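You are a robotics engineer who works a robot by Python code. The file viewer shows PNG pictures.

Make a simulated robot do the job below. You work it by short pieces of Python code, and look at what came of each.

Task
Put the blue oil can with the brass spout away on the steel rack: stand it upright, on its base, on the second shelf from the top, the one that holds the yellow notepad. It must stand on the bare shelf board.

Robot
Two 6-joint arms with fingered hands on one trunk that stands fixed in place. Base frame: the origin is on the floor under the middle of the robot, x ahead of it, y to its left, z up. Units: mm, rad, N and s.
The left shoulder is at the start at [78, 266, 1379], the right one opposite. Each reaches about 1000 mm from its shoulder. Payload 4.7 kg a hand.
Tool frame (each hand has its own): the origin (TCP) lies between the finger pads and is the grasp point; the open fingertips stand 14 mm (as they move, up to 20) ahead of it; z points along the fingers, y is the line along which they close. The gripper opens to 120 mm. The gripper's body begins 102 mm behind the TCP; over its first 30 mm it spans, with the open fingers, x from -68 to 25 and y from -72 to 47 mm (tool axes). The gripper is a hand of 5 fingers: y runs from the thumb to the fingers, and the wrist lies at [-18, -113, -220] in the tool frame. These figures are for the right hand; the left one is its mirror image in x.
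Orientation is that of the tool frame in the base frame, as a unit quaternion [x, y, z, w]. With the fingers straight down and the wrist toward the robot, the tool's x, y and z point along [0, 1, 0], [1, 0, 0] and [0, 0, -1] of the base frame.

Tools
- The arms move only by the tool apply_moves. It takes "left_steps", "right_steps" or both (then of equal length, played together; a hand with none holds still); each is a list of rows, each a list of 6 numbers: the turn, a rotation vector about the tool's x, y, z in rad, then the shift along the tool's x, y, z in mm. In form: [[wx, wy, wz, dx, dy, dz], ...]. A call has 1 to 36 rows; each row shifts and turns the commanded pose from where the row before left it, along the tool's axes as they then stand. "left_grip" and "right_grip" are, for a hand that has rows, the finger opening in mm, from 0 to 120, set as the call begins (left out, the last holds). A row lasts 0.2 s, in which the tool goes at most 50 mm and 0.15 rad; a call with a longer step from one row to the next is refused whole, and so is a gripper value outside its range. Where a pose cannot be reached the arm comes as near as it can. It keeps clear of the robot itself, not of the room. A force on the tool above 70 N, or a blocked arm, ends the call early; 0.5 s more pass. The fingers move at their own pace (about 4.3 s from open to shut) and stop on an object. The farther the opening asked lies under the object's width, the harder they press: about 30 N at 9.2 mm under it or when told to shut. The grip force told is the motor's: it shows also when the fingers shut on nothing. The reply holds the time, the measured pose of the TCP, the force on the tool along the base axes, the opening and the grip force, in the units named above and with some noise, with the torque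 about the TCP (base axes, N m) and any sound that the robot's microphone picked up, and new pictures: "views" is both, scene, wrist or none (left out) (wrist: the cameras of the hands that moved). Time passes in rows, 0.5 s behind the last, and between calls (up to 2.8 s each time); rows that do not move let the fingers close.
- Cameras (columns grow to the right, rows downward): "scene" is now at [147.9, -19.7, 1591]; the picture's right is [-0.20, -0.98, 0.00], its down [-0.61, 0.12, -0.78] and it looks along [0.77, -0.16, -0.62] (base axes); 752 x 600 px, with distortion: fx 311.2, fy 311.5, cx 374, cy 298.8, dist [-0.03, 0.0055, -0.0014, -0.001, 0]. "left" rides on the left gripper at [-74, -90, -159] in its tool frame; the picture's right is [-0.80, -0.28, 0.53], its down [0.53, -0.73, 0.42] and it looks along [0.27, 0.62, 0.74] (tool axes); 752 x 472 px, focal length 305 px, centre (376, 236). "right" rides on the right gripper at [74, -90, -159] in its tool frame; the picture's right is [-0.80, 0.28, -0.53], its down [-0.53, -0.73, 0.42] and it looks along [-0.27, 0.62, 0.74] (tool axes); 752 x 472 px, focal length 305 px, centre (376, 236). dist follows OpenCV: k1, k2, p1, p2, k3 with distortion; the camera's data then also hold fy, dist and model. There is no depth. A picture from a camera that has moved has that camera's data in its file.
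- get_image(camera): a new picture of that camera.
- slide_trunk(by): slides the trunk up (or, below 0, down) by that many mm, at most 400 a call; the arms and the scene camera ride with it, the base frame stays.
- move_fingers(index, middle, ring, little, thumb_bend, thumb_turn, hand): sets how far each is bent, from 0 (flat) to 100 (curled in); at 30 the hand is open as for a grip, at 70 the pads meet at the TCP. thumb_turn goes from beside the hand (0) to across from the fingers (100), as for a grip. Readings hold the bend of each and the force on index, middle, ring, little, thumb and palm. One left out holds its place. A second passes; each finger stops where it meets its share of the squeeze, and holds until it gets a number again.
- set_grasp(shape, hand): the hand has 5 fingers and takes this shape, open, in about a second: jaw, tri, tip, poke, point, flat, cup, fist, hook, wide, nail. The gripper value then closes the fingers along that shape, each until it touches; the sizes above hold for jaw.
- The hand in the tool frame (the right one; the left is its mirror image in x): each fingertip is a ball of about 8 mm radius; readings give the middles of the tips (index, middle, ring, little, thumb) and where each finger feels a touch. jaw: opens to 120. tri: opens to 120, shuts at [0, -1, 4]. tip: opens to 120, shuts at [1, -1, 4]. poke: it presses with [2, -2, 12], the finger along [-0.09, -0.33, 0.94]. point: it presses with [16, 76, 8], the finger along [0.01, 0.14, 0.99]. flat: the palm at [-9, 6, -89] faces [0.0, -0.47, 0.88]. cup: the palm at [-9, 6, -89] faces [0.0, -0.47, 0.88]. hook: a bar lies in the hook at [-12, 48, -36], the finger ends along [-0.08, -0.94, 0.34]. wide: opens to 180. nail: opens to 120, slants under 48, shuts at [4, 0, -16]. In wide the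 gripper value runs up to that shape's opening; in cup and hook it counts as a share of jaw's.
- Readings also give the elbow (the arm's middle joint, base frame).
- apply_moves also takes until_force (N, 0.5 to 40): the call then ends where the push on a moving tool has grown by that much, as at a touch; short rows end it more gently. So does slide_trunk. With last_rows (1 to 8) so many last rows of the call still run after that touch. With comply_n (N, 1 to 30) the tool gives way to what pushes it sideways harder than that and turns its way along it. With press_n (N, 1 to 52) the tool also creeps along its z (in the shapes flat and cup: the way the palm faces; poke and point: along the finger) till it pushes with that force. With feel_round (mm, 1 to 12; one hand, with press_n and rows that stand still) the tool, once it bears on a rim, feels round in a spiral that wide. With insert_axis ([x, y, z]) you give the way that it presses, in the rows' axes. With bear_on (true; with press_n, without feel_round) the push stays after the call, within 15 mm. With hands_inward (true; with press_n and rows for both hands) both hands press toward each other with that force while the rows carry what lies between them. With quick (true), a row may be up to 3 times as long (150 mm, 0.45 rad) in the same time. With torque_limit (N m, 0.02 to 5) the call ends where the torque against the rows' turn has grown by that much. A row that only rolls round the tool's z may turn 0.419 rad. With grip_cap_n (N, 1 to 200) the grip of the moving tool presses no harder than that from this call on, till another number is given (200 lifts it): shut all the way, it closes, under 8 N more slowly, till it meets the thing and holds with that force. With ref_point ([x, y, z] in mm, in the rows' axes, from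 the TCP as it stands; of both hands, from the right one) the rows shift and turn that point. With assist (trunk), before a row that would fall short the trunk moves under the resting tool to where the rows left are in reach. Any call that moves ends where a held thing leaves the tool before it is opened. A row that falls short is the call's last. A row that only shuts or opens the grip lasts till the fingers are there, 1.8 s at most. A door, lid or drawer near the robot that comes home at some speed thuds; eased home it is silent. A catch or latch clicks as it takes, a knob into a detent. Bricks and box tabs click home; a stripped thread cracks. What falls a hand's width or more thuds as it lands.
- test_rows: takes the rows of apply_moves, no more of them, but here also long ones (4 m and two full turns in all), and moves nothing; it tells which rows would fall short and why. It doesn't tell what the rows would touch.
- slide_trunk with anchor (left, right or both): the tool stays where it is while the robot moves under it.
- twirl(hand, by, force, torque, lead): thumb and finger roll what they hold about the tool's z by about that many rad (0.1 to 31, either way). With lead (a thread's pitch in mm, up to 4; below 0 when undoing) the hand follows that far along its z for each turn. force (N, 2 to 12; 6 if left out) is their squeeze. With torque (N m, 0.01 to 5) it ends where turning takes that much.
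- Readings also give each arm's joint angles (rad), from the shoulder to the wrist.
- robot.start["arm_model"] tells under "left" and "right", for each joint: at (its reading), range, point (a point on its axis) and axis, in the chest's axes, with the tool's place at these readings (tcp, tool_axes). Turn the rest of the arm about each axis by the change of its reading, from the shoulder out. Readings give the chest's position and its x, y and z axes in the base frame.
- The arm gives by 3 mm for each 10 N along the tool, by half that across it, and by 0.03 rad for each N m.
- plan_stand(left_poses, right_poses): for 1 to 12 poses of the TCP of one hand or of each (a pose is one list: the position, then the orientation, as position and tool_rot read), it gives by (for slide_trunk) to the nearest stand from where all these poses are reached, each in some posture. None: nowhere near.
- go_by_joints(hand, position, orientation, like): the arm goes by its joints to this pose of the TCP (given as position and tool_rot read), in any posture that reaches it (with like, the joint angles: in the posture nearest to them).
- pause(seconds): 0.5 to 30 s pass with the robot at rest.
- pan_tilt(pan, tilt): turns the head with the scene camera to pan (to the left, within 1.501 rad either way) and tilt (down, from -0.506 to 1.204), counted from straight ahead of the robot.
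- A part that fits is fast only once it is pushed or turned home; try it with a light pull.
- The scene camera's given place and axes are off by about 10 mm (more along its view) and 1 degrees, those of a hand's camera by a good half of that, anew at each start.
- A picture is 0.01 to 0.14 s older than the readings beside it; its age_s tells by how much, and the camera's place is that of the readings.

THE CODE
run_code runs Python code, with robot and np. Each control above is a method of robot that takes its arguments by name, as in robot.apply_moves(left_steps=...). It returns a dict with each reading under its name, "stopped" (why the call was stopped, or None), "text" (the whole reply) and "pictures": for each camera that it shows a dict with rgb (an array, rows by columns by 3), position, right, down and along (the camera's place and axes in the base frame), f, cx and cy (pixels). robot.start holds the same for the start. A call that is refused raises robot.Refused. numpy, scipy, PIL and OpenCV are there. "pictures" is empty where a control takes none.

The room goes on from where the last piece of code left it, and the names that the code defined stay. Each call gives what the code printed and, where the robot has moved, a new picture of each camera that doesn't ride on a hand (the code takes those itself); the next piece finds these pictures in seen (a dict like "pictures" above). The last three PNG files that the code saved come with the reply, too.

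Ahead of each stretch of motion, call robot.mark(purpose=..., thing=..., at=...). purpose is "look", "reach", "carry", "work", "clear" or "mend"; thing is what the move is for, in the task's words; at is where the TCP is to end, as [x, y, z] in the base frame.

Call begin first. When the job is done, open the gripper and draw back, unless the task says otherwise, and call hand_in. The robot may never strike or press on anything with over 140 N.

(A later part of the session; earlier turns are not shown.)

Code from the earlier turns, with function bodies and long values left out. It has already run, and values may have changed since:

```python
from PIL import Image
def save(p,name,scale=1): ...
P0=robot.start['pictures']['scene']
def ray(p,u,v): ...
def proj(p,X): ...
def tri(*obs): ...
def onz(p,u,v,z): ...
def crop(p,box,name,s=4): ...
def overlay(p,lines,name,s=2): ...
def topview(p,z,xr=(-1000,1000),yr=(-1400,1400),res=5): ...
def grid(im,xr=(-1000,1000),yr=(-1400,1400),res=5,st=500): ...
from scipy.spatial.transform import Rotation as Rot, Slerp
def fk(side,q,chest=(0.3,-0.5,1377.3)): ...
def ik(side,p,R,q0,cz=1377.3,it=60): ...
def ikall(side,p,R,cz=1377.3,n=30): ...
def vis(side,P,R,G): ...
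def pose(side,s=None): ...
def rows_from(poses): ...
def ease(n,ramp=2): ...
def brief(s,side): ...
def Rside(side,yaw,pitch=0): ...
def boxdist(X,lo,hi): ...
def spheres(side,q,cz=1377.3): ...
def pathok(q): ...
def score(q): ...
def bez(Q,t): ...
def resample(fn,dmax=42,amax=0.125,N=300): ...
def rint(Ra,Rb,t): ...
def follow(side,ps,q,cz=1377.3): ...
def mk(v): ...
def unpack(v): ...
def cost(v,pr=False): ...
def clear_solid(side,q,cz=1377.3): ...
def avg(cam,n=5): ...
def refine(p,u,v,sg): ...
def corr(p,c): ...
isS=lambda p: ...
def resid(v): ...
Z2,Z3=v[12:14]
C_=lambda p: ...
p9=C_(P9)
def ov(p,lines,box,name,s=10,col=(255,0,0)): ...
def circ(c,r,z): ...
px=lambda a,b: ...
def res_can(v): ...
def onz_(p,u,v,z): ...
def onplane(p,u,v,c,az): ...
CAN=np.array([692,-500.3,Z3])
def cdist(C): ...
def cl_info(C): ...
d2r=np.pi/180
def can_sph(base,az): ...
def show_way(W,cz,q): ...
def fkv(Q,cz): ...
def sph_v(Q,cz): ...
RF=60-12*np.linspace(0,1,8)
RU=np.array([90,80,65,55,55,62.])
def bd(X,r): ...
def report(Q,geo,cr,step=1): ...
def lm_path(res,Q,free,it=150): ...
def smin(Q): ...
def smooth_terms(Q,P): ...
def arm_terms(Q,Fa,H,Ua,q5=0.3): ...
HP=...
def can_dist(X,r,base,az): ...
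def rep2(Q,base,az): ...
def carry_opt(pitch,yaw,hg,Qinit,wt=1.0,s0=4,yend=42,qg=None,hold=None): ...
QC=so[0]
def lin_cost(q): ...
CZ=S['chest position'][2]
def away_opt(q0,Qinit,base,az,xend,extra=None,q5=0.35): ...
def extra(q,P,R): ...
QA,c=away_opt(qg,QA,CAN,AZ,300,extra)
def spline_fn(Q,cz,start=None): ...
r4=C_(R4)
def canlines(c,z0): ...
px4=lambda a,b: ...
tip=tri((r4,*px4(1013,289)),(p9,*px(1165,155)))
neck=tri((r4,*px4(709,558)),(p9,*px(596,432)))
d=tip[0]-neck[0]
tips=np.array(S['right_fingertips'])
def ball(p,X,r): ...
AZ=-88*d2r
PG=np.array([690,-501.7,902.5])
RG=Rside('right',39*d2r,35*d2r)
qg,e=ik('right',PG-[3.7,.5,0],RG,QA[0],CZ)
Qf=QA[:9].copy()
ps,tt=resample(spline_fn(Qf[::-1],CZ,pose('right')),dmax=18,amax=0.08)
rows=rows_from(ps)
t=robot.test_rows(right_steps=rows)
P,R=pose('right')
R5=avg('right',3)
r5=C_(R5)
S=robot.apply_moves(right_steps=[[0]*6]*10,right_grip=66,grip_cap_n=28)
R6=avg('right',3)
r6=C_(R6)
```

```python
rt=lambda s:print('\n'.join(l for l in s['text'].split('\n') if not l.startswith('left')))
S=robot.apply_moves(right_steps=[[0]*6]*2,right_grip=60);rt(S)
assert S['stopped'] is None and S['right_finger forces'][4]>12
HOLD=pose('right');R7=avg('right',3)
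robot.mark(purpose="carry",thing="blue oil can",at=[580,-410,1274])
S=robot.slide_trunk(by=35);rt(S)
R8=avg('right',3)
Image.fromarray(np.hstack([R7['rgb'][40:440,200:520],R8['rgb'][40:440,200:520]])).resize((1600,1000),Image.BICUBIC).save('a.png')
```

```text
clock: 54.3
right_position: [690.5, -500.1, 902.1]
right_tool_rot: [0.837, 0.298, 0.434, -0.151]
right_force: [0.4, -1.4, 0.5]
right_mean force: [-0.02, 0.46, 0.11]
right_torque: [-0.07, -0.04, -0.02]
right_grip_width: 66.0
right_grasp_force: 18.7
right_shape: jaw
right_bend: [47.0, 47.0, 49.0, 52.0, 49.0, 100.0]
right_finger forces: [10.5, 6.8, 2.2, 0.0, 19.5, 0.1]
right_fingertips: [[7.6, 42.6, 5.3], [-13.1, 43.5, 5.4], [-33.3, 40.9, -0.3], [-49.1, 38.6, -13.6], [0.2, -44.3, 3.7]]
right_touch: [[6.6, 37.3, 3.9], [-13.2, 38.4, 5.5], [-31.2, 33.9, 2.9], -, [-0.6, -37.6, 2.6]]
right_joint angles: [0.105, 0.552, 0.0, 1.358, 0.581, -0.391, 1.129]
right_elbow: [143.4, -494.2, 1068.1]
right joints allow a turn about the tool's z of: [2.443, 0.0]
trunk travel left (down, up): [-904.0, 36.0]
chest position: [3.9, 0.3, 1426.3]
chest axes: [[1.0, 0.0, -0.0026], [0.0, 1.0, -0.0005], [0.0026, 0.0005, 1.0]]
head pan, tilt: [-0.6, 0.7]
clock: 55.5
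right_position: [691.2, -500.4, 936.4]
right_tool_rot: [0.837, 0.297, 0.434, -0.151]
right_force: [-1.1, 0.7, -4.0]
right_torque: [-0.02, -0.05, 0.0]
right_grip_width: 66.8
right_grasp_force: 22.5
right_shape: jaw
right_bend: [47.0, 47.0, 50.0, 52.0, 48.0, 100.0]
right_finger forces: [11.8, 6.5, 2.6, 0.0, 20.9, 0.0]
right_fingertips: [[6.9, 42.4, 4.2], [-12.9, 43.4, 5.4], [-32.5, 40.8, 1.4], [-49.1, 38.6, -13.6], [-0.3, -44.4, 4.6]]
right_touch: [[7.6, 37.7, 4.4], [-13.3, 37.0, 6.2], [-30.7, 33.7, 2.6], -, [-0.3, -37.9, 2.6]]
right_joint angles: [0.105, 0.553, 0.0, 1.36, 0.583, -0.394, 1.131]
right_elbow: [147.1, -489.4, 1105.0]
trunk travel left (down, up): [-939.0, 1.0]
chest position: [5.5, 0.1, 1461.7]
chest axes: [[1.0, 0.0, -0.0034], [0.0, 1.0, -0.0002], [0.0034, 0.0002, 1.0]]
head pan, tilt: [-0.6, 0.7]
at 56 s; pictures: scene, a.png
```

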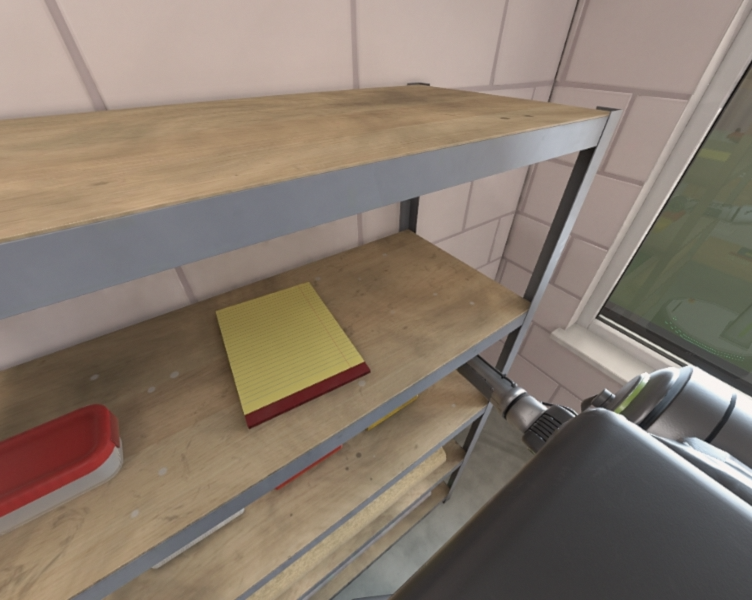

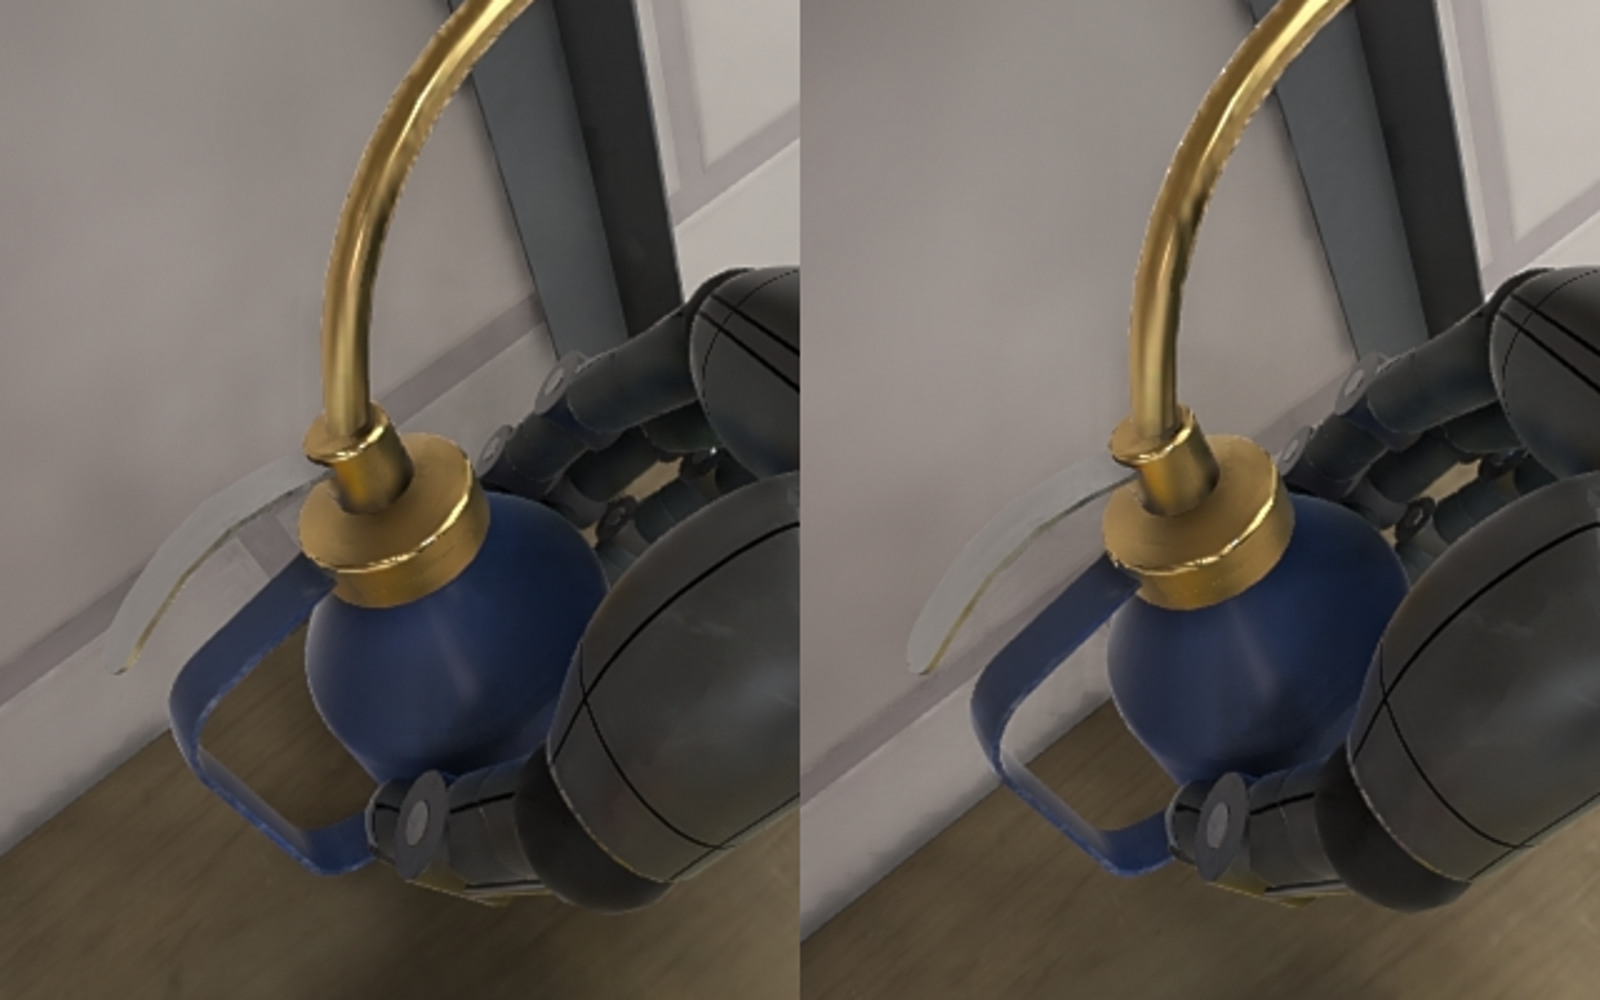

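```python
CZ=S['chest position'][2];qnow=np.array(S['right_joint angles'])
print('pad',[onz(C_(P0),*uv,Z2+5) for uv in [(481,364),(430.5,261)]])
CANH=np.array([690.5,-500.5,Z3])
cs=can_sph(CANH,AZ);cs[6,:3]=CANH+128*np.array([np.cos(AZ),np.sin(AZ),0])+[0,0,180]
cl=(cs[:,:3]-HOLD[0])@HOLD[1];up=HOLD[1][2].copy();bl=(CANH-HOLD[0])@HOLD[1]
def geo(Q):
    P,R,H,Fa,Ua=sph_v(Q,CZ);Cn=P[:,None]+np.einsum('nij,kj->nki',R,cl)
    return P,R,H,Fa,Ua,Cn,P+R@bl,R@up
N=40;k=np.arange(N+1);mg=np.minimum(np.minimum(k*4+20,(N-k)*12.),30)
def res_c(Q):
    P,R,H,Fa,Ua,Cn,B,U=geo(Q)
    per=[np.maximum(mg[:,None]-bd(Cn,cs[:,3]).min(2),0),np.maximum(np.maximum(mg,5)[:,None]-bd(H,HP[:,3]).min(2),0),
         np.maximum(25-(np.linalg.norm(Cn[:,:,None]-Ua[:,None],axis=-1)-RU).min(2)+cs[:,3],0),U[:,:2]*np.where((k<2)|(k>N-3),1000,80)[:,None]]
    end=np.zeros((N+1,8));end[N,:5]=[(B[N,2]-Z2)*3,max(460-B[N,0],0),max(B[N,1]+405,0),max(-500-B[N,1],0),np.degrees(np.arctan2(R[N,1,2],R[N,0,2]))-40]
    end[N,5:7]=(B[N,:2]-B[N-1,:2])*1;end[N-4:N,7]=np.maximum(Z2+10-B[N-4:N,2],0)*2
    return np.hstack(per+arm_terms(Q,Fa,H,Ua)+smooth_terms(Q,P)+[end])
Qi=np.array([np.interp(np.linspace(1.5,32,N+1),range(33),QC[:,j]) for j in range(7)]).T;Qi[0]=qnow
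QD,c=lm_path(res_c,Qi,list(range(1,N+1)),it=300);print(c);report(QD,geo,cs[:,3])
P,R,H,Fa,Ua,Cn,B,U=geo(QD);print(((np.linalg.norm(Cn[:,:,None]-Ua[:,None],axis=-1)-RU).min(2)-cs[:,3]).min(1).round());print(bd(Ua,RU).min((1,2)).round())
Bend=B[-1];azend=AZ+np.arctan2(R[-1,1,2],R[-1,0,2])-39*d2r
def retreat_opt(q0,qe,base,az,dmin=110,N=14):
    k=np.arange(N+1);mg=np.minimum(12+k*5.,30)
    def res(Q):
        P,R,H,Fa,Ua=sph_v(Q,CZ);cd=can_dist(H,HP[:,3],base,az)
        per=[np.maximum(mg[:,None]-bd(H,HP[:,3]).min(2),0),2*np.maximum(np.minimum(14+k*1.5,30)[:,None]-cd,0)]
        end=np.zeros((N+1,len(HP)));end[N]=np.maximum(dmin-cd[N],0)
        return np.hstack(per+arm_terms(Q,Fa,H,Ua,0.35)+smooth_terms(Q,P)+[end])
    return lm_path(res,np.linspace(q0,qe,N+1),list(range(1,N+1)),it=300)
QB,c=retreat_opt(QD[-1],[-0.5,1.3,0,2.4,0.3,-0.8,2.2],Bend,azend);print(c);rep2(QB,Bend,azend)
```

```text
pad [array([ 415.1, -242.8, 1224.7]), array([ 715.7, -273.8, 1224.7])]
593.6781098905893
0 [ 691. -501.  887.] yaw 39 tilt 0.3 [ 0.1   0.55  1.36  0.58 -0.39  1.13] 32(13,trayY) 42(4,postBR) 43(5,postFR)
1 [ 685. -494.  894.] yaw 41 tilt 0.0 [ 0.09  0.57  1.4   0.64 -0.42  1.07] 28(13,trayY) 50(13,s2) 41(5,postFR)
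2 [ 673. -482.  904.] yaw 44 tilt 0.1 [ 0.06  0.58  1.45  0.74 -0.44  0.99] 28(13,trayY) 41(13,s2) 39(6,postFR)
3 [ 654. -467.  909.] yaw 48 tilt 0.0 [ 0.03  0.6   1.51  0.84 -0.47  0.88] 30(13,trayY) 36(13,s2) 35(6,postFR)
4 [ 630. -452.  911.] yaw 52 tilt 0.0 [-0.02  0.61  1.56  0.95 -0.48  0.77] 32(13,trayY) 33(13,s2) 35(6,postFR)
5 [ 604. -436.  912.] yaw 56 tilt 0.0 [-0.06  0.62  1.61  1.07 -0.5   0.65] 33(17,trayY) 33(13,s2) 35(6,postFR)
6 [ 576. -420.  912.] yaw 61 tilt 0.0 [-0.11  0.63  1.66  1.18 -0.53  0.53] 33(10,trayY) 33(13,s2) 35(7,postFR)
7 [ 546. -404.  912.] yaw 65 tilt 0.0 [-0.16  0.64  1.7   1.28 -0.56  0.41] 33(10,trayY) 32(13,s2) 36(7,postFR)
8 [ 515. -389.  913.] yaw 70 tilt 0.0 [-0.2   0.65  1.74  1.38 -0.59  0.3 ] 33(10,trayY) 32(13,s2) 37(7,postFR)
9 [ 482. -374.  914.] yaw 75 tilt 0.0 [-0.25  0.66  1.78  1.48 -0.64  0.19] 34(10,trayY) 31(13,s2) 40(7,postFR)
10 [ 449. -360.  915.] yaw 81 tilt 0.0 [-0.29  0.67  1.81  1.56 -0.69  0.08] 37(17,trayY) 30(13,s2) 47(7,postFR)
11 [ 414. -346.  919.] yaw 86 tilt 0.0 [-0.33  0.69  1.85  1.64 -0.75 -0.02] 58(17,trayY) 37(13,s2) 55(7,postFR)
12 [ 379. -335.  923.] yaw 93 tilt 0.0 [-0.37  0.7   1.88  1.7  -0.82 -0.1 ] 65(5,s2) 52(13,s2) 64(7,postFR)
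13 [ 342. -324.  929.] yaw 99 tilt 0.0 [-0.41  0.72  1.91  1.75 -0.9  -0.18] 60(5,s2) 71(13,s2) 74(7,postFR)
14 [ 306. -316.  935.] yaw 105 tilt 0.0 [-0.44  0.74  1.95  1.79 -0.98 -0.25] 54(5,s2) 81(14,s2) 81(7,s2)
15 [ 270. -309.  943.] yaw 112 tilt 0.0 [-0.47  0.76  1.98  1.81 -1.06 -0.31] 46(5,s2) 85(14,s2) 85(7,s2)
16 [ 236. -304.  953.] yaw 119 tilt 0.1 [-0.5   0.78  2.02  1.83 -1.14 -0.35] 41(6,s2) 87(14,s2) 87(7,s2)
17 [ 207. -301.  967.] yaw 126 tilt 0.3 [-0.51  0.81  2.07  1.84 -1.22 -0.37] 30(6,s2) 84(14,s2) 84(7,s2)
18 [ 187. -299.  990.] yaw 132 tilt 0.1 [-0.51  0.85  2.13  1.87 -1.28 -0.37] 30(6,s2) 73(14,s2) 74(7,s2)
19 [ 179. -296. 1018.] yaw 137 tilt 0.0 [-0.48  0.9   2.19  1.9  -1.32 -0.34] 38(6,s2) 60(14,s2) 60(7,s2)
20 [ 176. -294. 1048.] yaw 142 tilt 0.0 [-0.44  0.95  2.25  1.94 -1.35 -0.29] 44(6,s2) 45(14,s2) 46(7,s2)
21 [ 176. -291. 1080.] yaw 146 tilt 0.0 [-0.39  1.01  2.31  2.   -1.36 -0.24] 59(6,s2) 35(14,s2) 35(7,s2)
22 [ 180. -287. 1111.] yaw 149 tilt 0.0 [-0.32  1.06  2.36  2.06 -1.37 -0.18] 82(6,s2) 37(14,s2) 37(7,s2)
23 [ 186. -283. 1142.] yaw 152 tilt 0.0 [-0.25  1.11  2.39  2.12 -1.37 -0.12] 107(6,s2) 34(10,s2) 53(7,s2)
24 [ 198. -277. 1172.] yaw 153 tilt 0.1 [-0.17  1.15  2.42  2.19 -1.34 -0.05] 113(0,s2) 30(7,s2) 74(7,s2)
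25 [ 218. -269. 1198.] yaw 151 tilt 0.2 [-0.09  1.18  2.42  2.23 -1.3   0.02] 94(0,s2) 30(7,s2) 79(5,postFR)
26 [ 244. -258. 1220.] yaw 147 tilt 0.2 [-0.02  1.2   2.42  2.24 -1.22  0.11] 69(16,s2) 30(2,s2) 71(5,postFR)
27 [ 276. -246. 1237.] yaw 140 tilt 0.0 [ 0.04  1.22  2.42  2.21 -1.14  0.22] 41(16,s2) 33(2,s2) 65(4,postFR)
28 [ 312. -237. 1249.] yaw 133 tilt 0.0 [ 0.08  1.23  2.41  2.14 -1.05  0.35] 30(16,s2) 42(2,pad) 58(4,postFR)
29 [ 348. -232. 1257.] yaw 125 tilt 0.1 [ 0.11  1.23  2.4   2.04 -0.97  0.5 ] 37(10,s2) 41(2,pad) 54(4,postFR)
30 [ 385. -232. 1261.] yaw 116 tilt 0.1 [ 0.13  1.23  2.4   1.91 -0.91  0.65] 30(16,pad) 46(2,pad) 51(4,postFR)
31 [ 420. -237. 1263.] yaw 108 tilt 0.1 [ 0.14  1.22  2.39  1.75 -0.86  0.82] 32(10,pad) 48(2,pad) 49(4,postFR)
32 [ 453. -247. 1264.] yaw 99 tilt 0.1 [ 0.15  1.22  2.39  1.58 -0.84  1.  ] 33(10,pad) 50(2,pad) 47(4,postFR)
33 [ 484. -262. 1264.] yaw 91 tilt 0.1 [ 0.15  1.21  2.38  1.41 -0.83  1.18] 32(10,pad) 51(1,pad) 47(4,postFR)
34 [ 512. -280. 1263.] yaw 82 tilt 0.1 [ 0.15  1.21  2.38  1.24 -0.85  1.36] 32(10,pad) 53(13,s1) 46(4,postFR)
35 [ 537. -303. 1262.] yaw 74 tilt 0.1 [ 0.15  1.2   2.38  1.07 -0.89  1.54] 30(11,pad) 55(13,s1) 46(4,postFR)
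36 [ 557. -329. 1257.] yaw 65 tilt 0.1 [ 0.15  1.19  2.38  0.91 -0.95  1.69] 35(11,pad) 54(2,s2) 47(4,postFR)
37 [ 573. -357. 1252.] yaw 56 tilt 0.1 [ 0.14  1.17  2.38  0.77 -1.03  1.82] 32(10,s2) 48(2,s2) 49(4,postFR)
38 [ 584. -384. 1244.] yaw 49 tilt 0.0 [ 0.13  1.15  2.37  0.64 -1.11  1.92] 24(14,s2) 40(2,s2) 52(4,postFR)
39 [ 589. -404. 1232.] yaw 43 tilt 0.0 [ 0.11  1.11  2.37  0.55 -1.17  1.97] 12(12,s2) 28(2,s2) 56(4,postFR)
40 [ 588. -405. 1220.] yaw 41 tilt 0.0 [ 0.1   1.06  2.38  0.51 -1.2   1.95] 0(16,s2) 16(2,s2) 62(4,postFR)
[461. 459. 456. 453. 450. 447. 443. 438. 433. 421. 404. 384. 361. 338. 315. 292. 270. 247. 222. 197. 173. 145. 118.  93.  73.  65.  71.  82. 105.
 136. 171. 206. 240. 274. 305. 336. 361. 378. 387. 393. 393.]
[150. 155. 165. 180. 198. 202. 203. 204. 205. 206. 207. 207. 208. 209. 209. 210. 210. 210. 210. 210. 209. 208. 207. 206. 204. 203. 185. 169. 157.
 149. 144. 141. 139. 137. 137. 137. 138. 140. 142. 146. 148.]
1318.5557488944612
0 [ 588. -404. 1274.] yaw 41 pitch 35 roll 0 [ 0.1   1.06  2.38  0.51 -1.2   1.95] can 15 17 16(2,s2) 62(4,postFR) 158
1 [ 583. -411. 1273.] yaw 40 pitch 39 roll 2 [ 0.11  1.09  2.39  0.52 -1.25  1.92] can 16 17 20(2,s2) 61(4,postFR) 154
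2 [ 576. -422. 1271.] yaw 38 pitch 44 roll 4 [ 0.12  1.12  2.4   0.53 -1.32  1.88] can 19 3 23(1,s2) 59(4,postFR) 147
3 [ 568. -435. 1271.] yaw 35 pitch 49 roll 5 [ 0.13  1.15  2.41  0.55 -1.4   1.84] can 21 3 27(1,s2) 58(4,postFR) 141
4 [ 561. -449. 1272.] yaw 32 pitch 52 roll 6 [ 0.14  1.18  2.42  0.56 -1.46  1.84] can 22 3 31(1,s2) 56(4,postFR) 135
5 [ 557. -464. 1275.] yaw 28 pitch 54 roll 7 [ 0.15  1.21  2.42  0.56 -1.51  1.85] can 24 3 36(1,s2) 55(4,postFR) 131
6 [ 554. -481. 1281.] yaw 22 pitch 56 roll 9 [ 0.15  1.24  2.42  0.55 -1.55  1.84] can 28 3 39(3,s2) 52(4,postFR) 126
7 [ 550. -499. 1289.] yaw 14 pitch 60 roll 13 [ 0.16  1.28  2.42  0.54 -1.58  1.77] can 39 6 42(3,s2) 50(4,postFR) 120
8 [ 540. -516. 1294.] yaw 5 pitch 64 roll 16 [ 0.16  1.33  2.42  0.56 -1.61  1.69] can 41 6 44(3,s2) 49(7,s1) 112
9 [ 516. -528. 1289.] yaw -2 pitch 71 roll 13 [ 0.15  1.4   2.42  0.65 -1.66  1.67] can 59 6 38(14,s1) 38(7,s1) 100
10 [ 457. -529. 1261.] yaw 29 pitch 81 roll 1 [ 0.11  1.49  2.43  0.92 -1.76  1.83] can 119 6 26(15,s2) 29(7,s1) 83
11 [ 306. -499. 1211.] yaw 120 pitch 62 roll -23 [-0.02  1.56  2.37  1.57 -1.92  2.35] can 132 13 25(6,s2) 45(5,postFR) 75
12 [ 263. -478. 1191.] yaw 117 pitch 52 roll -26 [-0.11  1.52  2.33  1.74 -1.92  2.51] can 143 13 44(8,s2) 39(5,postFR) 86
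13 [ 256. -471. 1181.] yaw 117 pitch 49 roll -28 [-0.13  1.49  2.32  1.75 -1.91  2.48] can 144 13 43(8,s2) 39(6,postFR) 91
14 [ 259. -468. 1178.] yaw 118 pitch 48 roll -30 [-0.13  1.48  2.32  1.72 -1.89  2.4 ] can 139 13 41(9,s2) 41(6,postFR) 93
at 56 s; pictures: none, as the robot has not moved
```

```python
def retreat_opt(q0,qe,base,az,dmin=110,N=16,step=22):
    k=np.arange(N+1);mg=np.minimum(12+k*5.,28)
    def res(Q):
        P,R,H,Fa,Ua=sph_v(Q,CZ);cd=can_dist(H,HP[:,3],base,az)
        per=[np.maximum(mg[:,None]-bd(H,HP[:,3]).min(2),0),2*np.maximum(np.minimum(14+k*1.5,30)[:,None]-cd,0),3*np.maximum(np.linalg.norm(np.diff(P,axis=0,prepend=P[:1]),axis=1)-step,0)[:,None]]
        end=np.zeros((N+1,len(HP)));end[N]=np.maximum(dmin-cd[N],0)*0.5
        return np.hstack(per+arm_terms(Q,Fa,H,Ua,0.3)+smooth_terms(Q,P)+[end])
    return lm_path(res,np.linspace(q0,qe,N+1),list(range(1,N+1)),it=200)
outs=[]
for qe in ([-0.5,1.3,0,2.4,0.3,-0.8,2.2],[-0.8,1.3,0,2.4,-0.6,-0.7,2.8],[-0.7,1.2,0,2.4,-0.3,-0.5,2.9],[-0.6,1.2,0,2.4,-0.5,-1.2,2.0],[0.1,1.2,0,2.4,0.2,-1.9,1.9],[-0.8,1.3,0,2.4,-1.,-0.9,2.2]):
    QB,c=retreat_opt(QD[-1],qe,Bend,azend);outs.append((c,QB));print(round(c),QB[-1],fkv(QB[-1],CZ)[0])
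outs.sort(key=lambda a:a[0]);QB=outs[0][1];rep2(QB,Bend,azend)
```

```text
13123 [-0.31  1.69  0.    2.44  1.01 -1.92  2.5 ] [[ 300.66 -627.2  1204.53]]
45928 [-0.78  1.08  0.    2.4  -0.13 -0.65  2.46] [[ 359.7  -473.28 1093.58]]
29697 [-0.84  1.17  0.    2.42 -0.06 -0.41  2.79] [[ 348.98 -418.64 1128.54]]
21000 [-0.89  1.5   0.    2.42 -0.87 -1.22  0.85] [[ 375.65 -654.05 1248.16]]
26 [ 0.11  1.45  0.    2.42  0.84 -1.72  1.89] [[ 478.21 -526.52 1262.27]]
11192 [-1.    1.37  0.    2.42 -1.26 -0.9   2.35] [[ 362.05 -519.18 1206.94]]
0 [ 588. -404. 1274.] yaw 41 pitch 35 roll 0 [ 0.1   1.06  2.38  0.51 -1.2   1.95] can 15 17 16(2,s2) 62(4,postFR) 158
1 [ 585. -408. 1274.] yaw 41 pitch 37 roll 1 [ 0.1   1.08  2.38  0.51 -1.21  1.94] can 15 17 20(2,s2) 61(4,postFR) 155
2 [ 581. -414. 1275.] yaw 40 pitch 39 roll 2 [ 0.1   1.11  2.39  0.52 -1.24  1.93] can 17 17 24(2,s2) 60(4,postFR) 150
3 [ 576. -422. 1276.] yaw 38 pitch 42 roll 3 [ 0.1   1.14  2.4   0.53 -1.27  1.92] can 19 3 27(1,s2) 59(4,postFR) 144
4 [ 570. -430. 1275.] yaw 37 pitch 45 roll 4 [ 0.11  1.17  2.41  0.55 -1.31  1.91] can 20 3 28(1,s2) 59(4,postFR) 139
5 [ 564. -438. 1274.] yaw 36 pitch 47 roll 4 [ 0.11  1.2   2.41  0.57 -1.35  1.91] can 22 3 28(1,s2) 58(4,postFR) 133
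6 [ 558. -448. 1273.] yaw 35 pitch 50 roll 4 [ 0.11  1.23  2.42  0.59 -1.38  1.9 ] can 26 3 28(1,s2) 57(4,postFR) 128
7 [ 551. -457. 1271.] yaw 33 pitch 53 roll 4 [ 0.11  1.25  2.42  0.61 -1.42  1.9 ] can 32 3 28(1,s2) 56(4,postFR) 123
8 [ 543. -466. 1270.] yaw 32 pitch 56 roll 4 [ 0.11  1.28  2.42  0.64 -1.46  1.89] can 39 3 28(1,s2) 55(4,postFR) 119
9 [ 536. -475. 1269.] yaw 31 pitch 59 roll 4 [ 0.11  1.31  2.42  0.66 -1.5   1.89] can 47 3 28(1,s2) 55(4,postFR) 114
10 [ 528. -484. 1268.] yaw 29 pitch 61 roll 4 [ 0.11  1.33  2.42  0.69 -1.53  1.89] can 55 3 28(1,s2) 54(4,postFR) 110
11 [ 519. -493. 1266.] yaw 28 pitch 64 roll 4 [ 0.11  1.36  2.42  0.72 -1.57  1.89] can 65 3 28(1,s2) 54(4,postFR) 106
12 [ 510. -502. 1265.] yaw 27 pitch 67 roll 3 [ 0.11  1.38  2.42  0.75 -1.61  1.88] can 75 3 28(1,s2) 49(7,s1) 102
13 [ 501. -510. 1264.] yaw 25 pitch 69 roll 3 [ 0.11  1.41  2.42  0.77 -1.64  1.89] can 85 3 28(1,s2) 45(7,s1) 98
14 [ 492. -517. 1264.] yaw 24 pitch 72 roll 3 [ 0.11  1.42  2.42  0.8  -1.67  1.89] can 95 3 28(1,s2) 42(7,s1) 94
15 [ 484. -523. 1263.] yaw 23 pitch 74 roll 2 [ 0.11  1.44  2.42  0.82 -1.7   1.89] can 104 3 28(1,s2) 39(7,s1) 92
16 [ 478. -527. 1262.] yaw 22 pitch 75 roll 2 [ 0.11  1.45  2.42  0.84 -1.72  1.89] can 110 3 28(3,s2) 37(7,s1) 90
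at 56 s; pictures: none, as the robot has not moved
```

```python
def res_c2(Q):
    r_=res_c(Q);B=geo(Q)[6];e=np.zeros((N+1,2));e[N]=[B[N,0]-635,B[N,1]+412];return np.hstack([r_,e])
QD,c=lm_path(res_c2,QD,list(range(1,N+1)),it=300);print(c);report(QD[22:],geo,cs[:,3])
P,R,H,Fa,Ua,Cn,B,U=geo(QD);Bend=B[-1];azend=AZ+np.arctan2(R[-1,1,2],R[-1,0,2])-39*d2r
print('min clear',bd(Cn,cs[:,3]).min((1,2))[:24].min(),bd(H,HP[:,3]).min((1,2))[:24].min(),bd(Fa,RF).min())
SPL=22
ps,tt=resample(spline_fn(QD[:SPL+1],CZ,pose('right')),dmax=30,amax=0.1);rows=rows_from(ps)
bz=np.array([p+R_@bl for p,R_ in ps]);print(bz[:10].round())
cm=min(bd(p+cl@R_.T,cs[:,3]).min() for p,R_ in ps);hm=min(bd(p+HP[:,:3]@R_.T,HP[:,3]).min() for p,R_ in ps);print(cm,hm)
t=robot.test_rows(right_steps=rows);print(len(rows),t['text'])
assert t['text'].startswith('every row') and cm>20 and hm>25
robot.mark(purpose="carry",thing="blue oil can",at=P[-1].round().tolist())
S=robot.apply_moves(right_steps=rows);rt(S);print(S['stopped'],ps[-1][0],QD[SPL])
R9=avg('right',2);save(R9,'r.png',1.5)
Image.fromarray(np.hstack([R7['rgb'][40:440,200:520],R9['rgb'][40:440,200:520]])).resize((1280,800),Image.BICUBIC).save('a.png')
```

```text
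602.5027674151464
0 [ 179. -285. 1111.] yaw 150 tilt 0.0 [-0.32  1.05  2.36  2.05 -1.38 -0.17] 82(6,s2) 37(14,s2) 37(7,s2)
1 [ 186. -281. 1142.] yaw 152 tilt 0.0 [-0.24  1.09  2.4   2.12 -1.38 -0.11] 107(6,s2) 34(10,s2) 52(7,s2)
2 [ 197. -276. 1172.] yaw 153 tilt 0.1 [-0.15  1.13  2.42  2.18 -1.36 -0.04] 114(0,s2) 30(7,s2) 74(7,s2)
3 [ 218. -267. 1198.] yaw 152 tilt 0.2 [-0.07  1.16  2.42  2.22 -1.32  0.04] 94(0,s2) 30(7,s2) 79(5,postFR)
4 [ 245. -256. 1220.] yaw 148 tilt 0.1 [ 0.    1.18  2.42  2.23 -1.25  0.13] 68(16,s2) 30(2,s2) 71(5,postFR)
5 [ 279. -245. 1237.] yaw 141 tilt 0.0 [ 0.06  1.19  2.41  2.2  -1.17  0.24] 39(16,s2) 34(2,s2) 62(4,postFR)
6 [ 318. -237. 1250.] yaw 133 tilt 0.0 [ 0.11  1.2   2.39  2.13 -1.09  0.36] 30(16,s2) 39(2,pad) 54(4,postFR)
7 [ 357. -233. 1257.] yaw 125 tilt 0.1 [ 0.14  1.19  2.38  2.03 -1.02  0.5 ] 37(10,s2) 42(2,pad) 48(4,postFR)
8 [ 397. -234. 1262.] yaw 116 tilt 0.0 [ 0.16  1.19  2.36  1.9  -0.96  0.65] 30(17,pad) 46(2,pad) 44(4,postFR)
9 [ 435. -239. 1264.] yaw 108 tilt 0.1 [ 0.18  1.18  2.35  1.75 -0.92  0.81] 32(10,pad) 48(2,pad) 41(4,postFR)
10 [ 471. -250. 1264.] yaw 99 tilt 0.1 [ 0.19  1.17  2.34  1.59 -0.9   0.98] 33(10,pad) 51(2,pad) 38(4,postFR)
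11 [ 505. -265. 1264.] yaw 90 tilt 0.1 [ 0.2   1.16  2.33  1.42 -0.9   1.15] 32(10,pad) 52(1,pad) 37(4,postFR)
12 [ 536. -284. 1263.] yaw 82 tilt 0.1 [ 0.21  1.14  2.32  1.25 -0.92  1.31] 32(10,pad) 53(13,s1) 35(4,postFR)
13 [ 564. -308. 1261.] yaw 73 tilt 0.0 [ 0.22  1.13  2.31  1.08 -0.96  1.47] 30(11,pad) 55(13,s1) 35(4,postFR)
14 [ 588. -335. 1257.] yaw 64 tilt 0.1 [ 0.22  1.11  2.3   0.93 -1.02  1.6 ] 37(10,s2) 54(2,s2) 35(4,postFR)
15 [ 609. -364. 1251.] yaw 56 tilt 0.1 [ 0.22  1.08  2.28  0.79 -1.09  1.71] 32(11,s2) 48(2,s2) 35(3,postFR)
16 [ 624. -391. 1244.] yaw 48 tilt 0.0 [ 0.22  1.05  2.27  0.66 -1.15  1.79] 24(14,s2) 40(2,s2) 35(3,postFR)
17 [ 634. -411. 1232.] yaw 42 tilt 0.0 [ 0.22  1.01  2.25  0.57 -1.2   1.83] 12(13,s2) 28(2,s2) 36(3,postFR)
18 [ 635. -412. 1220.] yaw 41 tilt 0.0 [ 0.2   0.97  2.25  0.52 -1.22  1.83] 0(17,s2) 16(2,s2) 42(3,postFR)
min clear 27.76851544954775 29.948828813399665 34.70597132086617
[[ 691. -501.  882.]
 [ 686. -495.  889.]
 [ 675. -484.  900.]
 [ 652. -466.  907.]
 [ 628. -450.  909.]
 [ 603. -435.  910.]
 [ 577. -420.  911.]
 [ 551. -406.  911.]
 [ 525. -393.  912.]
 [ 498. -380.  913.]]
24.890339007316737 30.296738435748303
26 every row is in reach
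right fingertips at the last pose, as now bent (base frame): [[191.0, -248.0, 1169.0], [201.0, -253.0, 1153.0], [212.0, -262.0, 1140.0], [231.0, -275.0, 1134.0], [152.0, -326.0, 1163.0]]
clock: 61.2
right_position: [177.2, -288.6, 1166.3]
right_tool_rot: [0.224, 0.858, 0.121, -0.445]
right_force: [-0.1, -0.2, -3.9]
right_torque: [-0.03, -0.03, 0.02]
right_grip_width: 66.8
right_grasp_force: 22.3
right_shape: jaw
right_bend: [47.0, 47.0, 50.0, 52.0, 48.0, 100.0]
right_finger forces: [12.0, 7.1, 2.4, 0.1, 21.4, 0.0]
right_fingertips: [[6.9, 42.4, 4.2], [-12.9, 43.4, 5.4], [-32.7, 38.8, 0.1], [-49.1, 38.6, -13.6], [-0.3, -44.4, 4.6]]
right_touch: [[5.4, 37.3, 3.7], [-13.6, 36.0, 4.9], [-31.1, 33.2, 1.8], -, [-0.9, -37.5, 3.4]]
right_joint angles: [-0.323, 1.065, 0.0, 2.356, 2.068, -1.379, -0.187]
right_elbow: [-3.3, -639.5, 1260.4]
right joints allow a turn about the tool's z of: [0.524, -1.047]
trunk travel left (down, up): [-939.0, 1.0]
chest position: [2.5, 1.2, 1461.2]
chest axes: [[1.0, -0.0001, -0.0019], [0.0001, 1.0, -0.0001], [0.0019, 0.0001, 1.0]]
head pan, tilt: [-0.6, 0.7]
None [ 179.03 -285.1  1164.9 ] [-0.32  1.05  0.    2.36  2.05 -1.38 -0.17]
at 61 s; pictures: scene, r.png, a.png
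```

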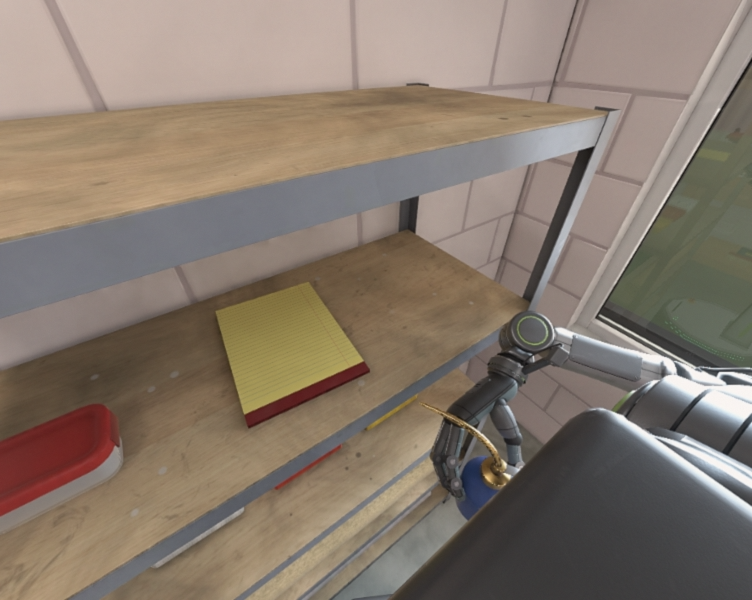

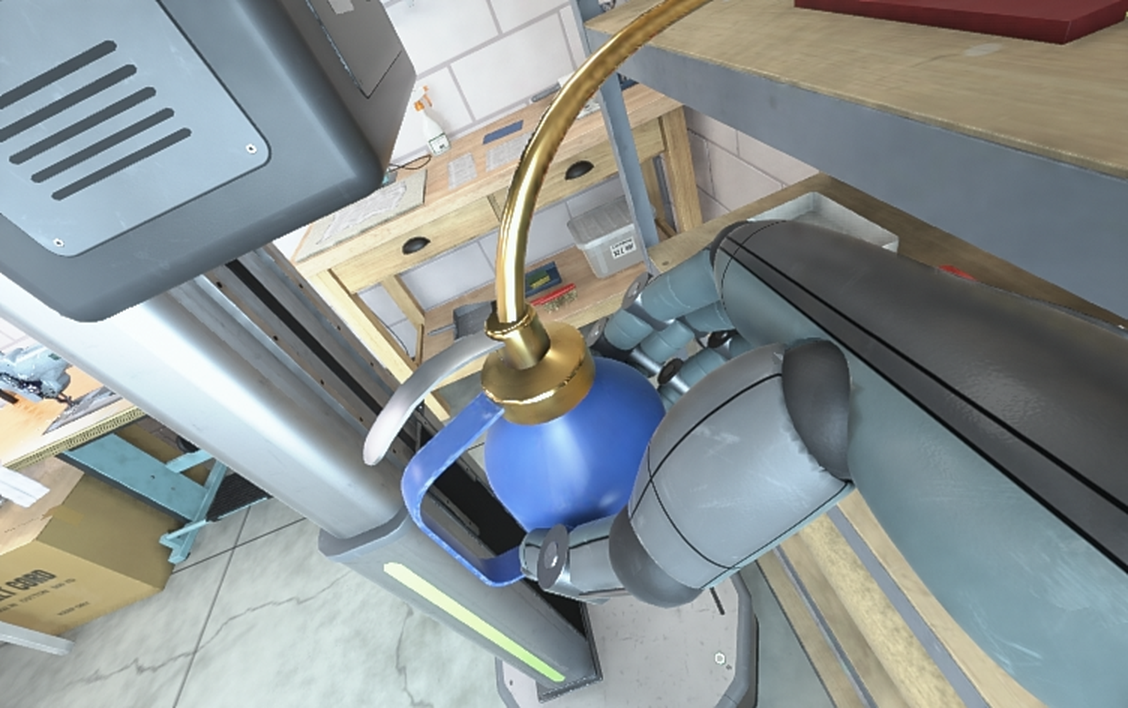

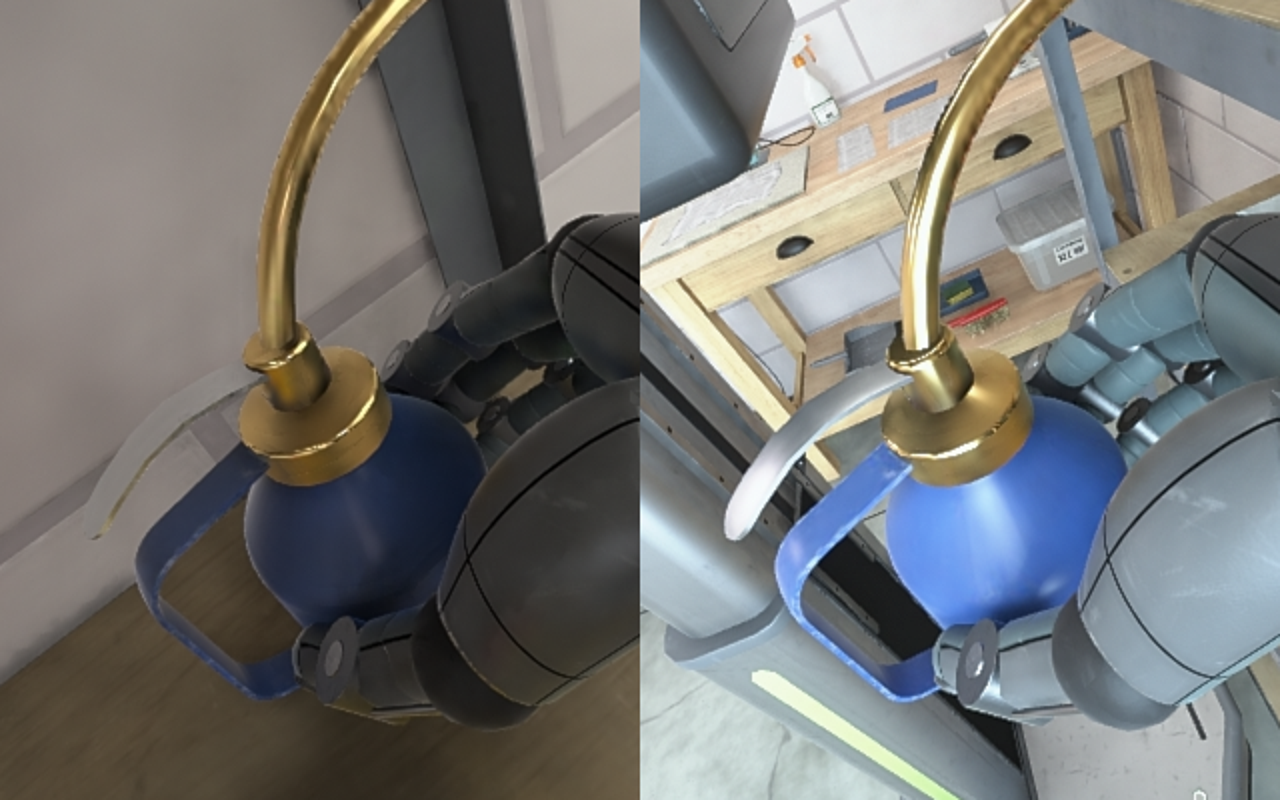

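```python
ps,tt=resample(spline_fn(QD[SPL:40],CZ,pose('right')),dmax=28,amax=0.1);rows=rows_from(ps)
cm=[round(bd(p+cl@R_.T,cs[:,3]).min()) for p,R_ in ps];hm=[round(bd(p+HP[:,:3]@R_.T,HP[:,3]).min()) for p,R_ in ps];print(cm,hm)
t=robot.test_rows(right_steps=rows);print(len(rows),t['text'])
assert t['text'].startswith('every row') and min(cm[:-4])>20 and min(hm)>22
S=robot.apply_moves(right_steps=rows);rt(S);print(S['stopped'],ps[-1][0],QD[39])
P,R=pose('right');print('base',P+R@bl,'up',(R@up)/d2r)
R10=avg('right',2);save(R10,'r.png',1.5);PA=avg('scene',3);B=P+R@bl
ov(C_(PA),canlines(B,B[2])+[circ(B,39,Z2)],(280,150,600,420),'a.png',4)
```

```text
[84, 91, 105, 119, 104, 88, 67, 46, 31, 31, 36, 30, 30, 32, 32, 33, 33, 32, 32, 31, 30, 37, 34, 30, 24, 17, 12] [37, 40, 36, 34, 29, 30, 30, 30, 40, 39, 40, 44, 47, 48, 49, 51, 51, 52, 53, 54, 56, 54, 51, 47, 40, 34, 28]
26 every row is in reach
right fingertips at the last pose, as now bent (base frame): [[667.0, -439.0, 1291.0], [659.0, -447.0, 1274.0], [645.0, -455.0, 1261.0], [629.0, -469.0, 1255.0], [605.0, -378.0, 1285.0]]
clock: 67.6
right_position: [633.5, -414.0, 1288.8]
right_tool_rot: [0.827, 0.324, 0.431, -0.162]
right_force: [0.8, 0.0, -3.6]
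right_torque: [0.01, 0.0, -0.01]
right_grip_width: 66.8
right_grasp_force: 22.2
right_shape: jaw
right_bend: [47.0, 47.0, 50.0, 52.0, 48.0, 100.0]
right_finger forces: [12.0, 7.2, 2.5, 0.0, 21.6, 0.0]
right_fingertips: [[6.9, 42.4, 4.2], [-12.9, 43.4, 5.4], [-32.7, 38.8, 0.1], [-49.1, 38.6, -13.6], [-0.3, -44.4, 4.6]]
right_touch: [[5.9, 37.0, 3.5], [-12.8, 37.0, 5.1], [-30.7, 33.8, 2.0], -, [-0.6, -37.4, 4.0]]
right_joint angles: [0.209, 1.033, 0.0, 2.258, 0.569, -1.189, 1.857]
right_elbow: [171.4, -626.5, 1257.0]
right joints allow a turn about the tool's z of: [1.571, -0.873]
trunk travel left (down, up): [-939.0, 1.0]
chest position: [4.9, -0.7, 1461.7]
chest axes: [[1.0, 0.0, -0.0029], [0.0, 1.0, 0.0], [0.0029, 0.0, 1.0]]
head pan, tilt: [-0.6, 0.7]
None [ 634.3  -410.73 1285.57] [ 0.22  1.01  0.    2.25  0.57 -1.2   1.83]
base [ 633.8  -414.55 1234.88] up [-0.29  0.16 57.29]
at 68 s; pictures: scene, r.png, a.png
```

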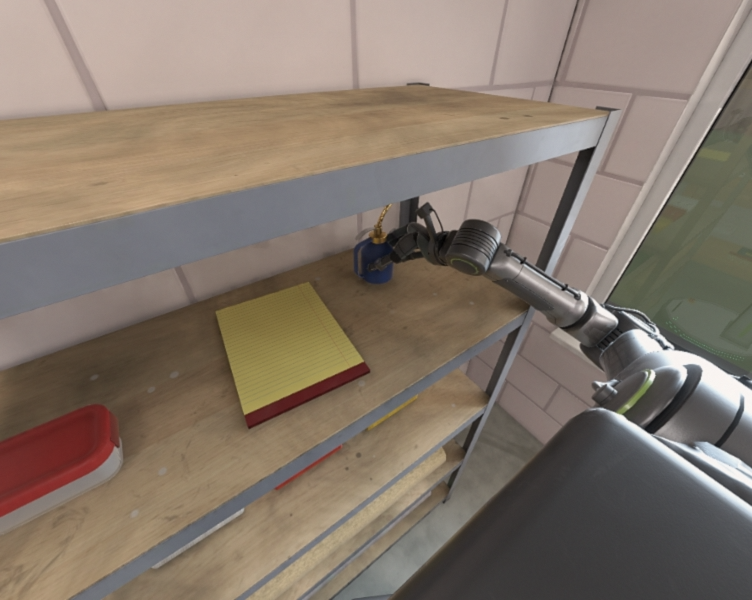

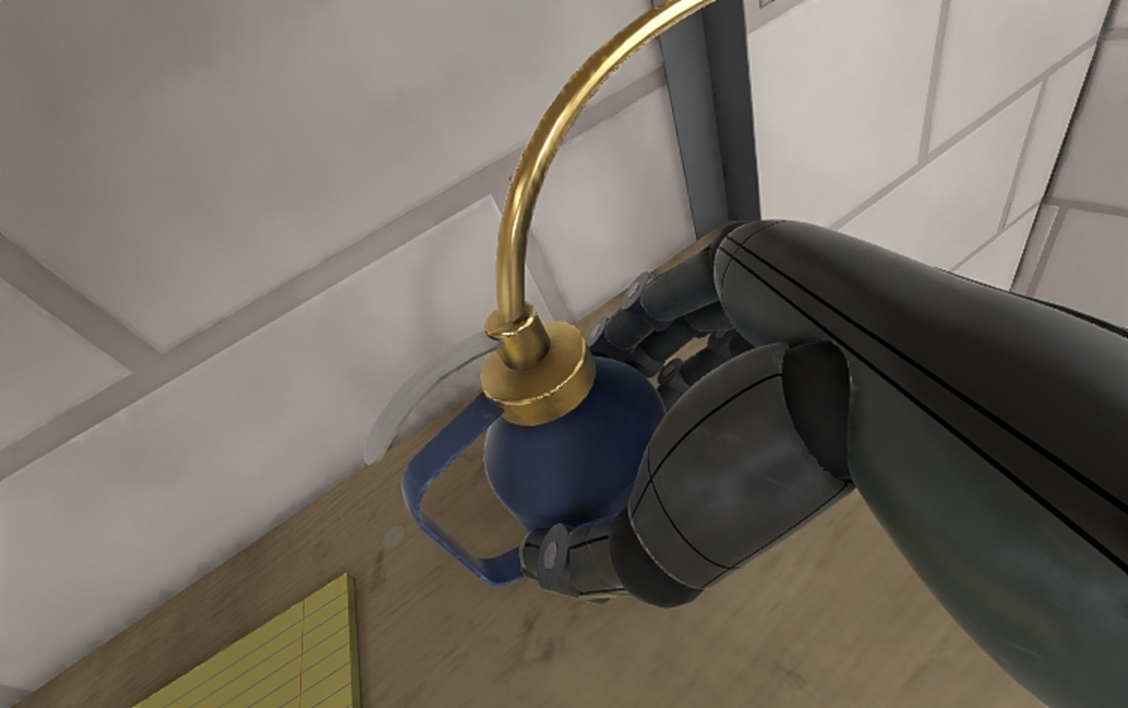

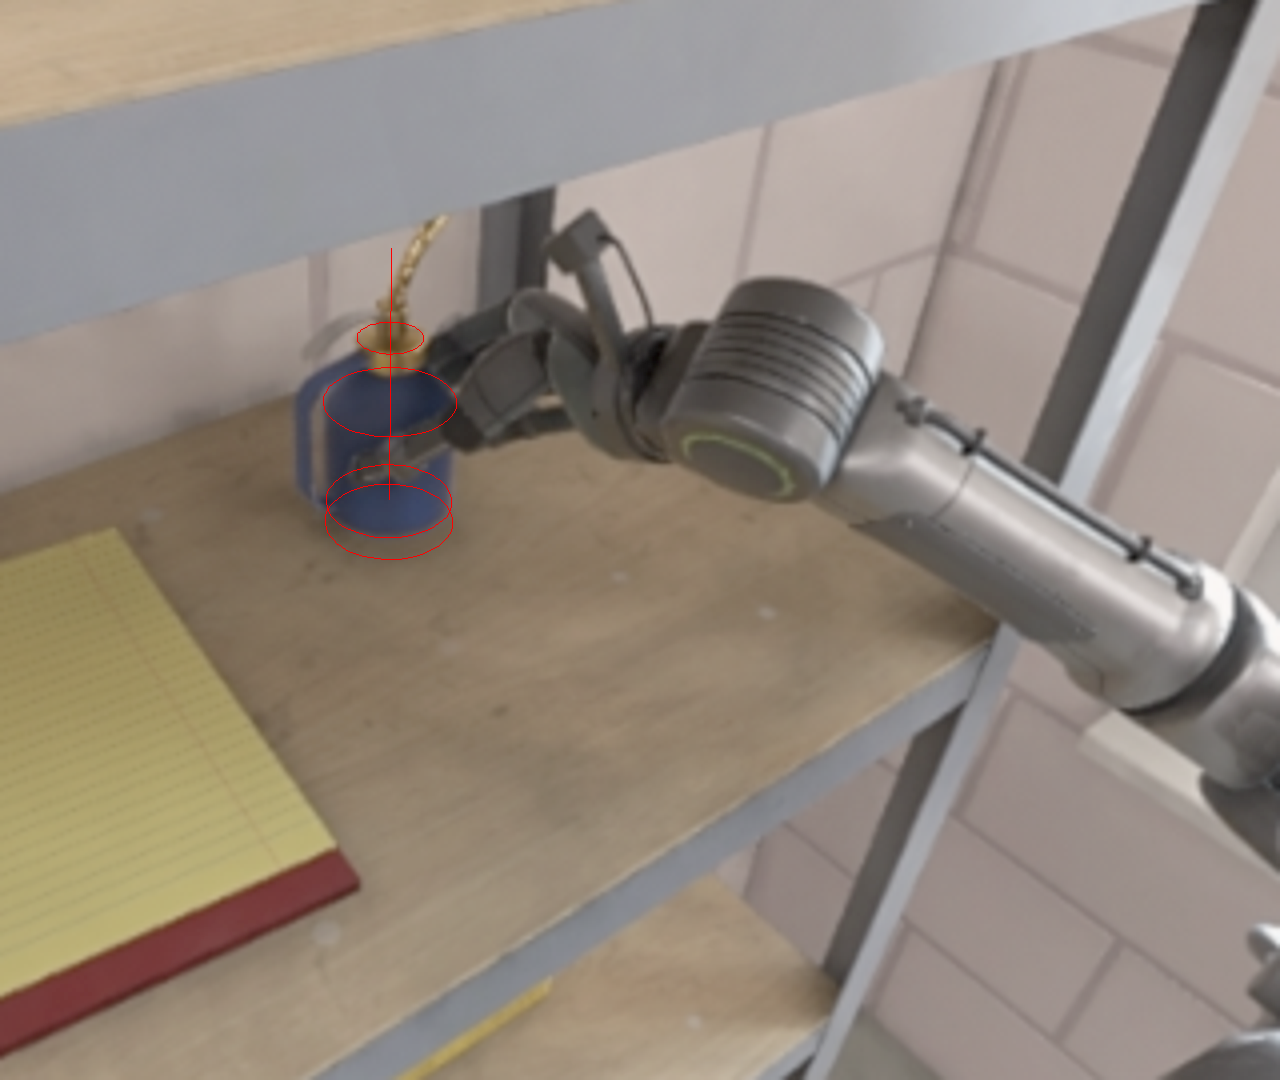

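```python
P,R=pose('right')
rows=[[0,0,0]+(R.T@np.array([0,0,-d])).tolist() for d in (4,4,3,2,1.5,1.5,1.5,1.5,1.5,1.5)]
S=robot.apply_moves(right_steps=rows,until_force=3.5);rt(S);print(S['stopped'])
P,R=pose('right');print('base',P+R@bl,'up',(R@up)/d2r)
Bend=P+R@bl;qnow=np.array(S['right_joint angles'])
```

```text
clock: 69.2
right_position: [633.1, -413.3, 1276.2]
right_tool_rot: [0.827, 0.323, 0.431, -0.163]
right_force: [-0.5, 0.2, -2.2]
right_torque: [0.01, 0.11, -0.03]
right_grip_width: 66.7
right_grasp_force: 22.7
right_shape: jaw
right_bend: [47.0, 47.0, 50.0, 52.0, 48.0, 100.0]
right_finger forces: [11.6, 7.6, 2.3, 0.0, 21.9, 0.0]
right_fingertips: [[6.9, 42.4, 4.2], [-12.9, 43.4, 5.4], [-34.3, 40.4, -0.1], [-49.1, 38.6, -13.6], [-0.3, -44.4, 4.6]]
right_touch: [[7.1, 36.5, 3.3], [-12.3, 36.5, 4.7], [-30.9, 34.1, 2.4], -, [-1.2, -38.4, 2.8]]
right_joint angles: [0.192, 1.004, 0.0, 2.251, 0.548, -1.18, 1.838]
right_elbow: [167.6, -621.7, 1246.8]
right joints allow a turn about the tool's z of: [1.571, -0.873]
trunk travel left (down, up): [-939.0, 1.0]
chest position: [4.8, -0.6, 1461.6]
chest axes: [[1.0, 0.0, -0.0029], [0.0, 1.0, -0.0001], [0.0029, 0.0001, 1.0]]
head pan, tilt: [-0.6, 0.7]
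stopped in row 6 (right hand): the force on the tool changed by as much as was asked; the commanded pose now lies on the row's line, as far along as the tool got
stopped in row 6 (right hand): the force on the tool changed by as much as was asked; the commanded pose now lies on the row's line, as far along as the tool got
base [ 633.34 -413.71 1222.28] up [-0.23  0.01 57.3 ]
at 69 s; pictures: scene
```

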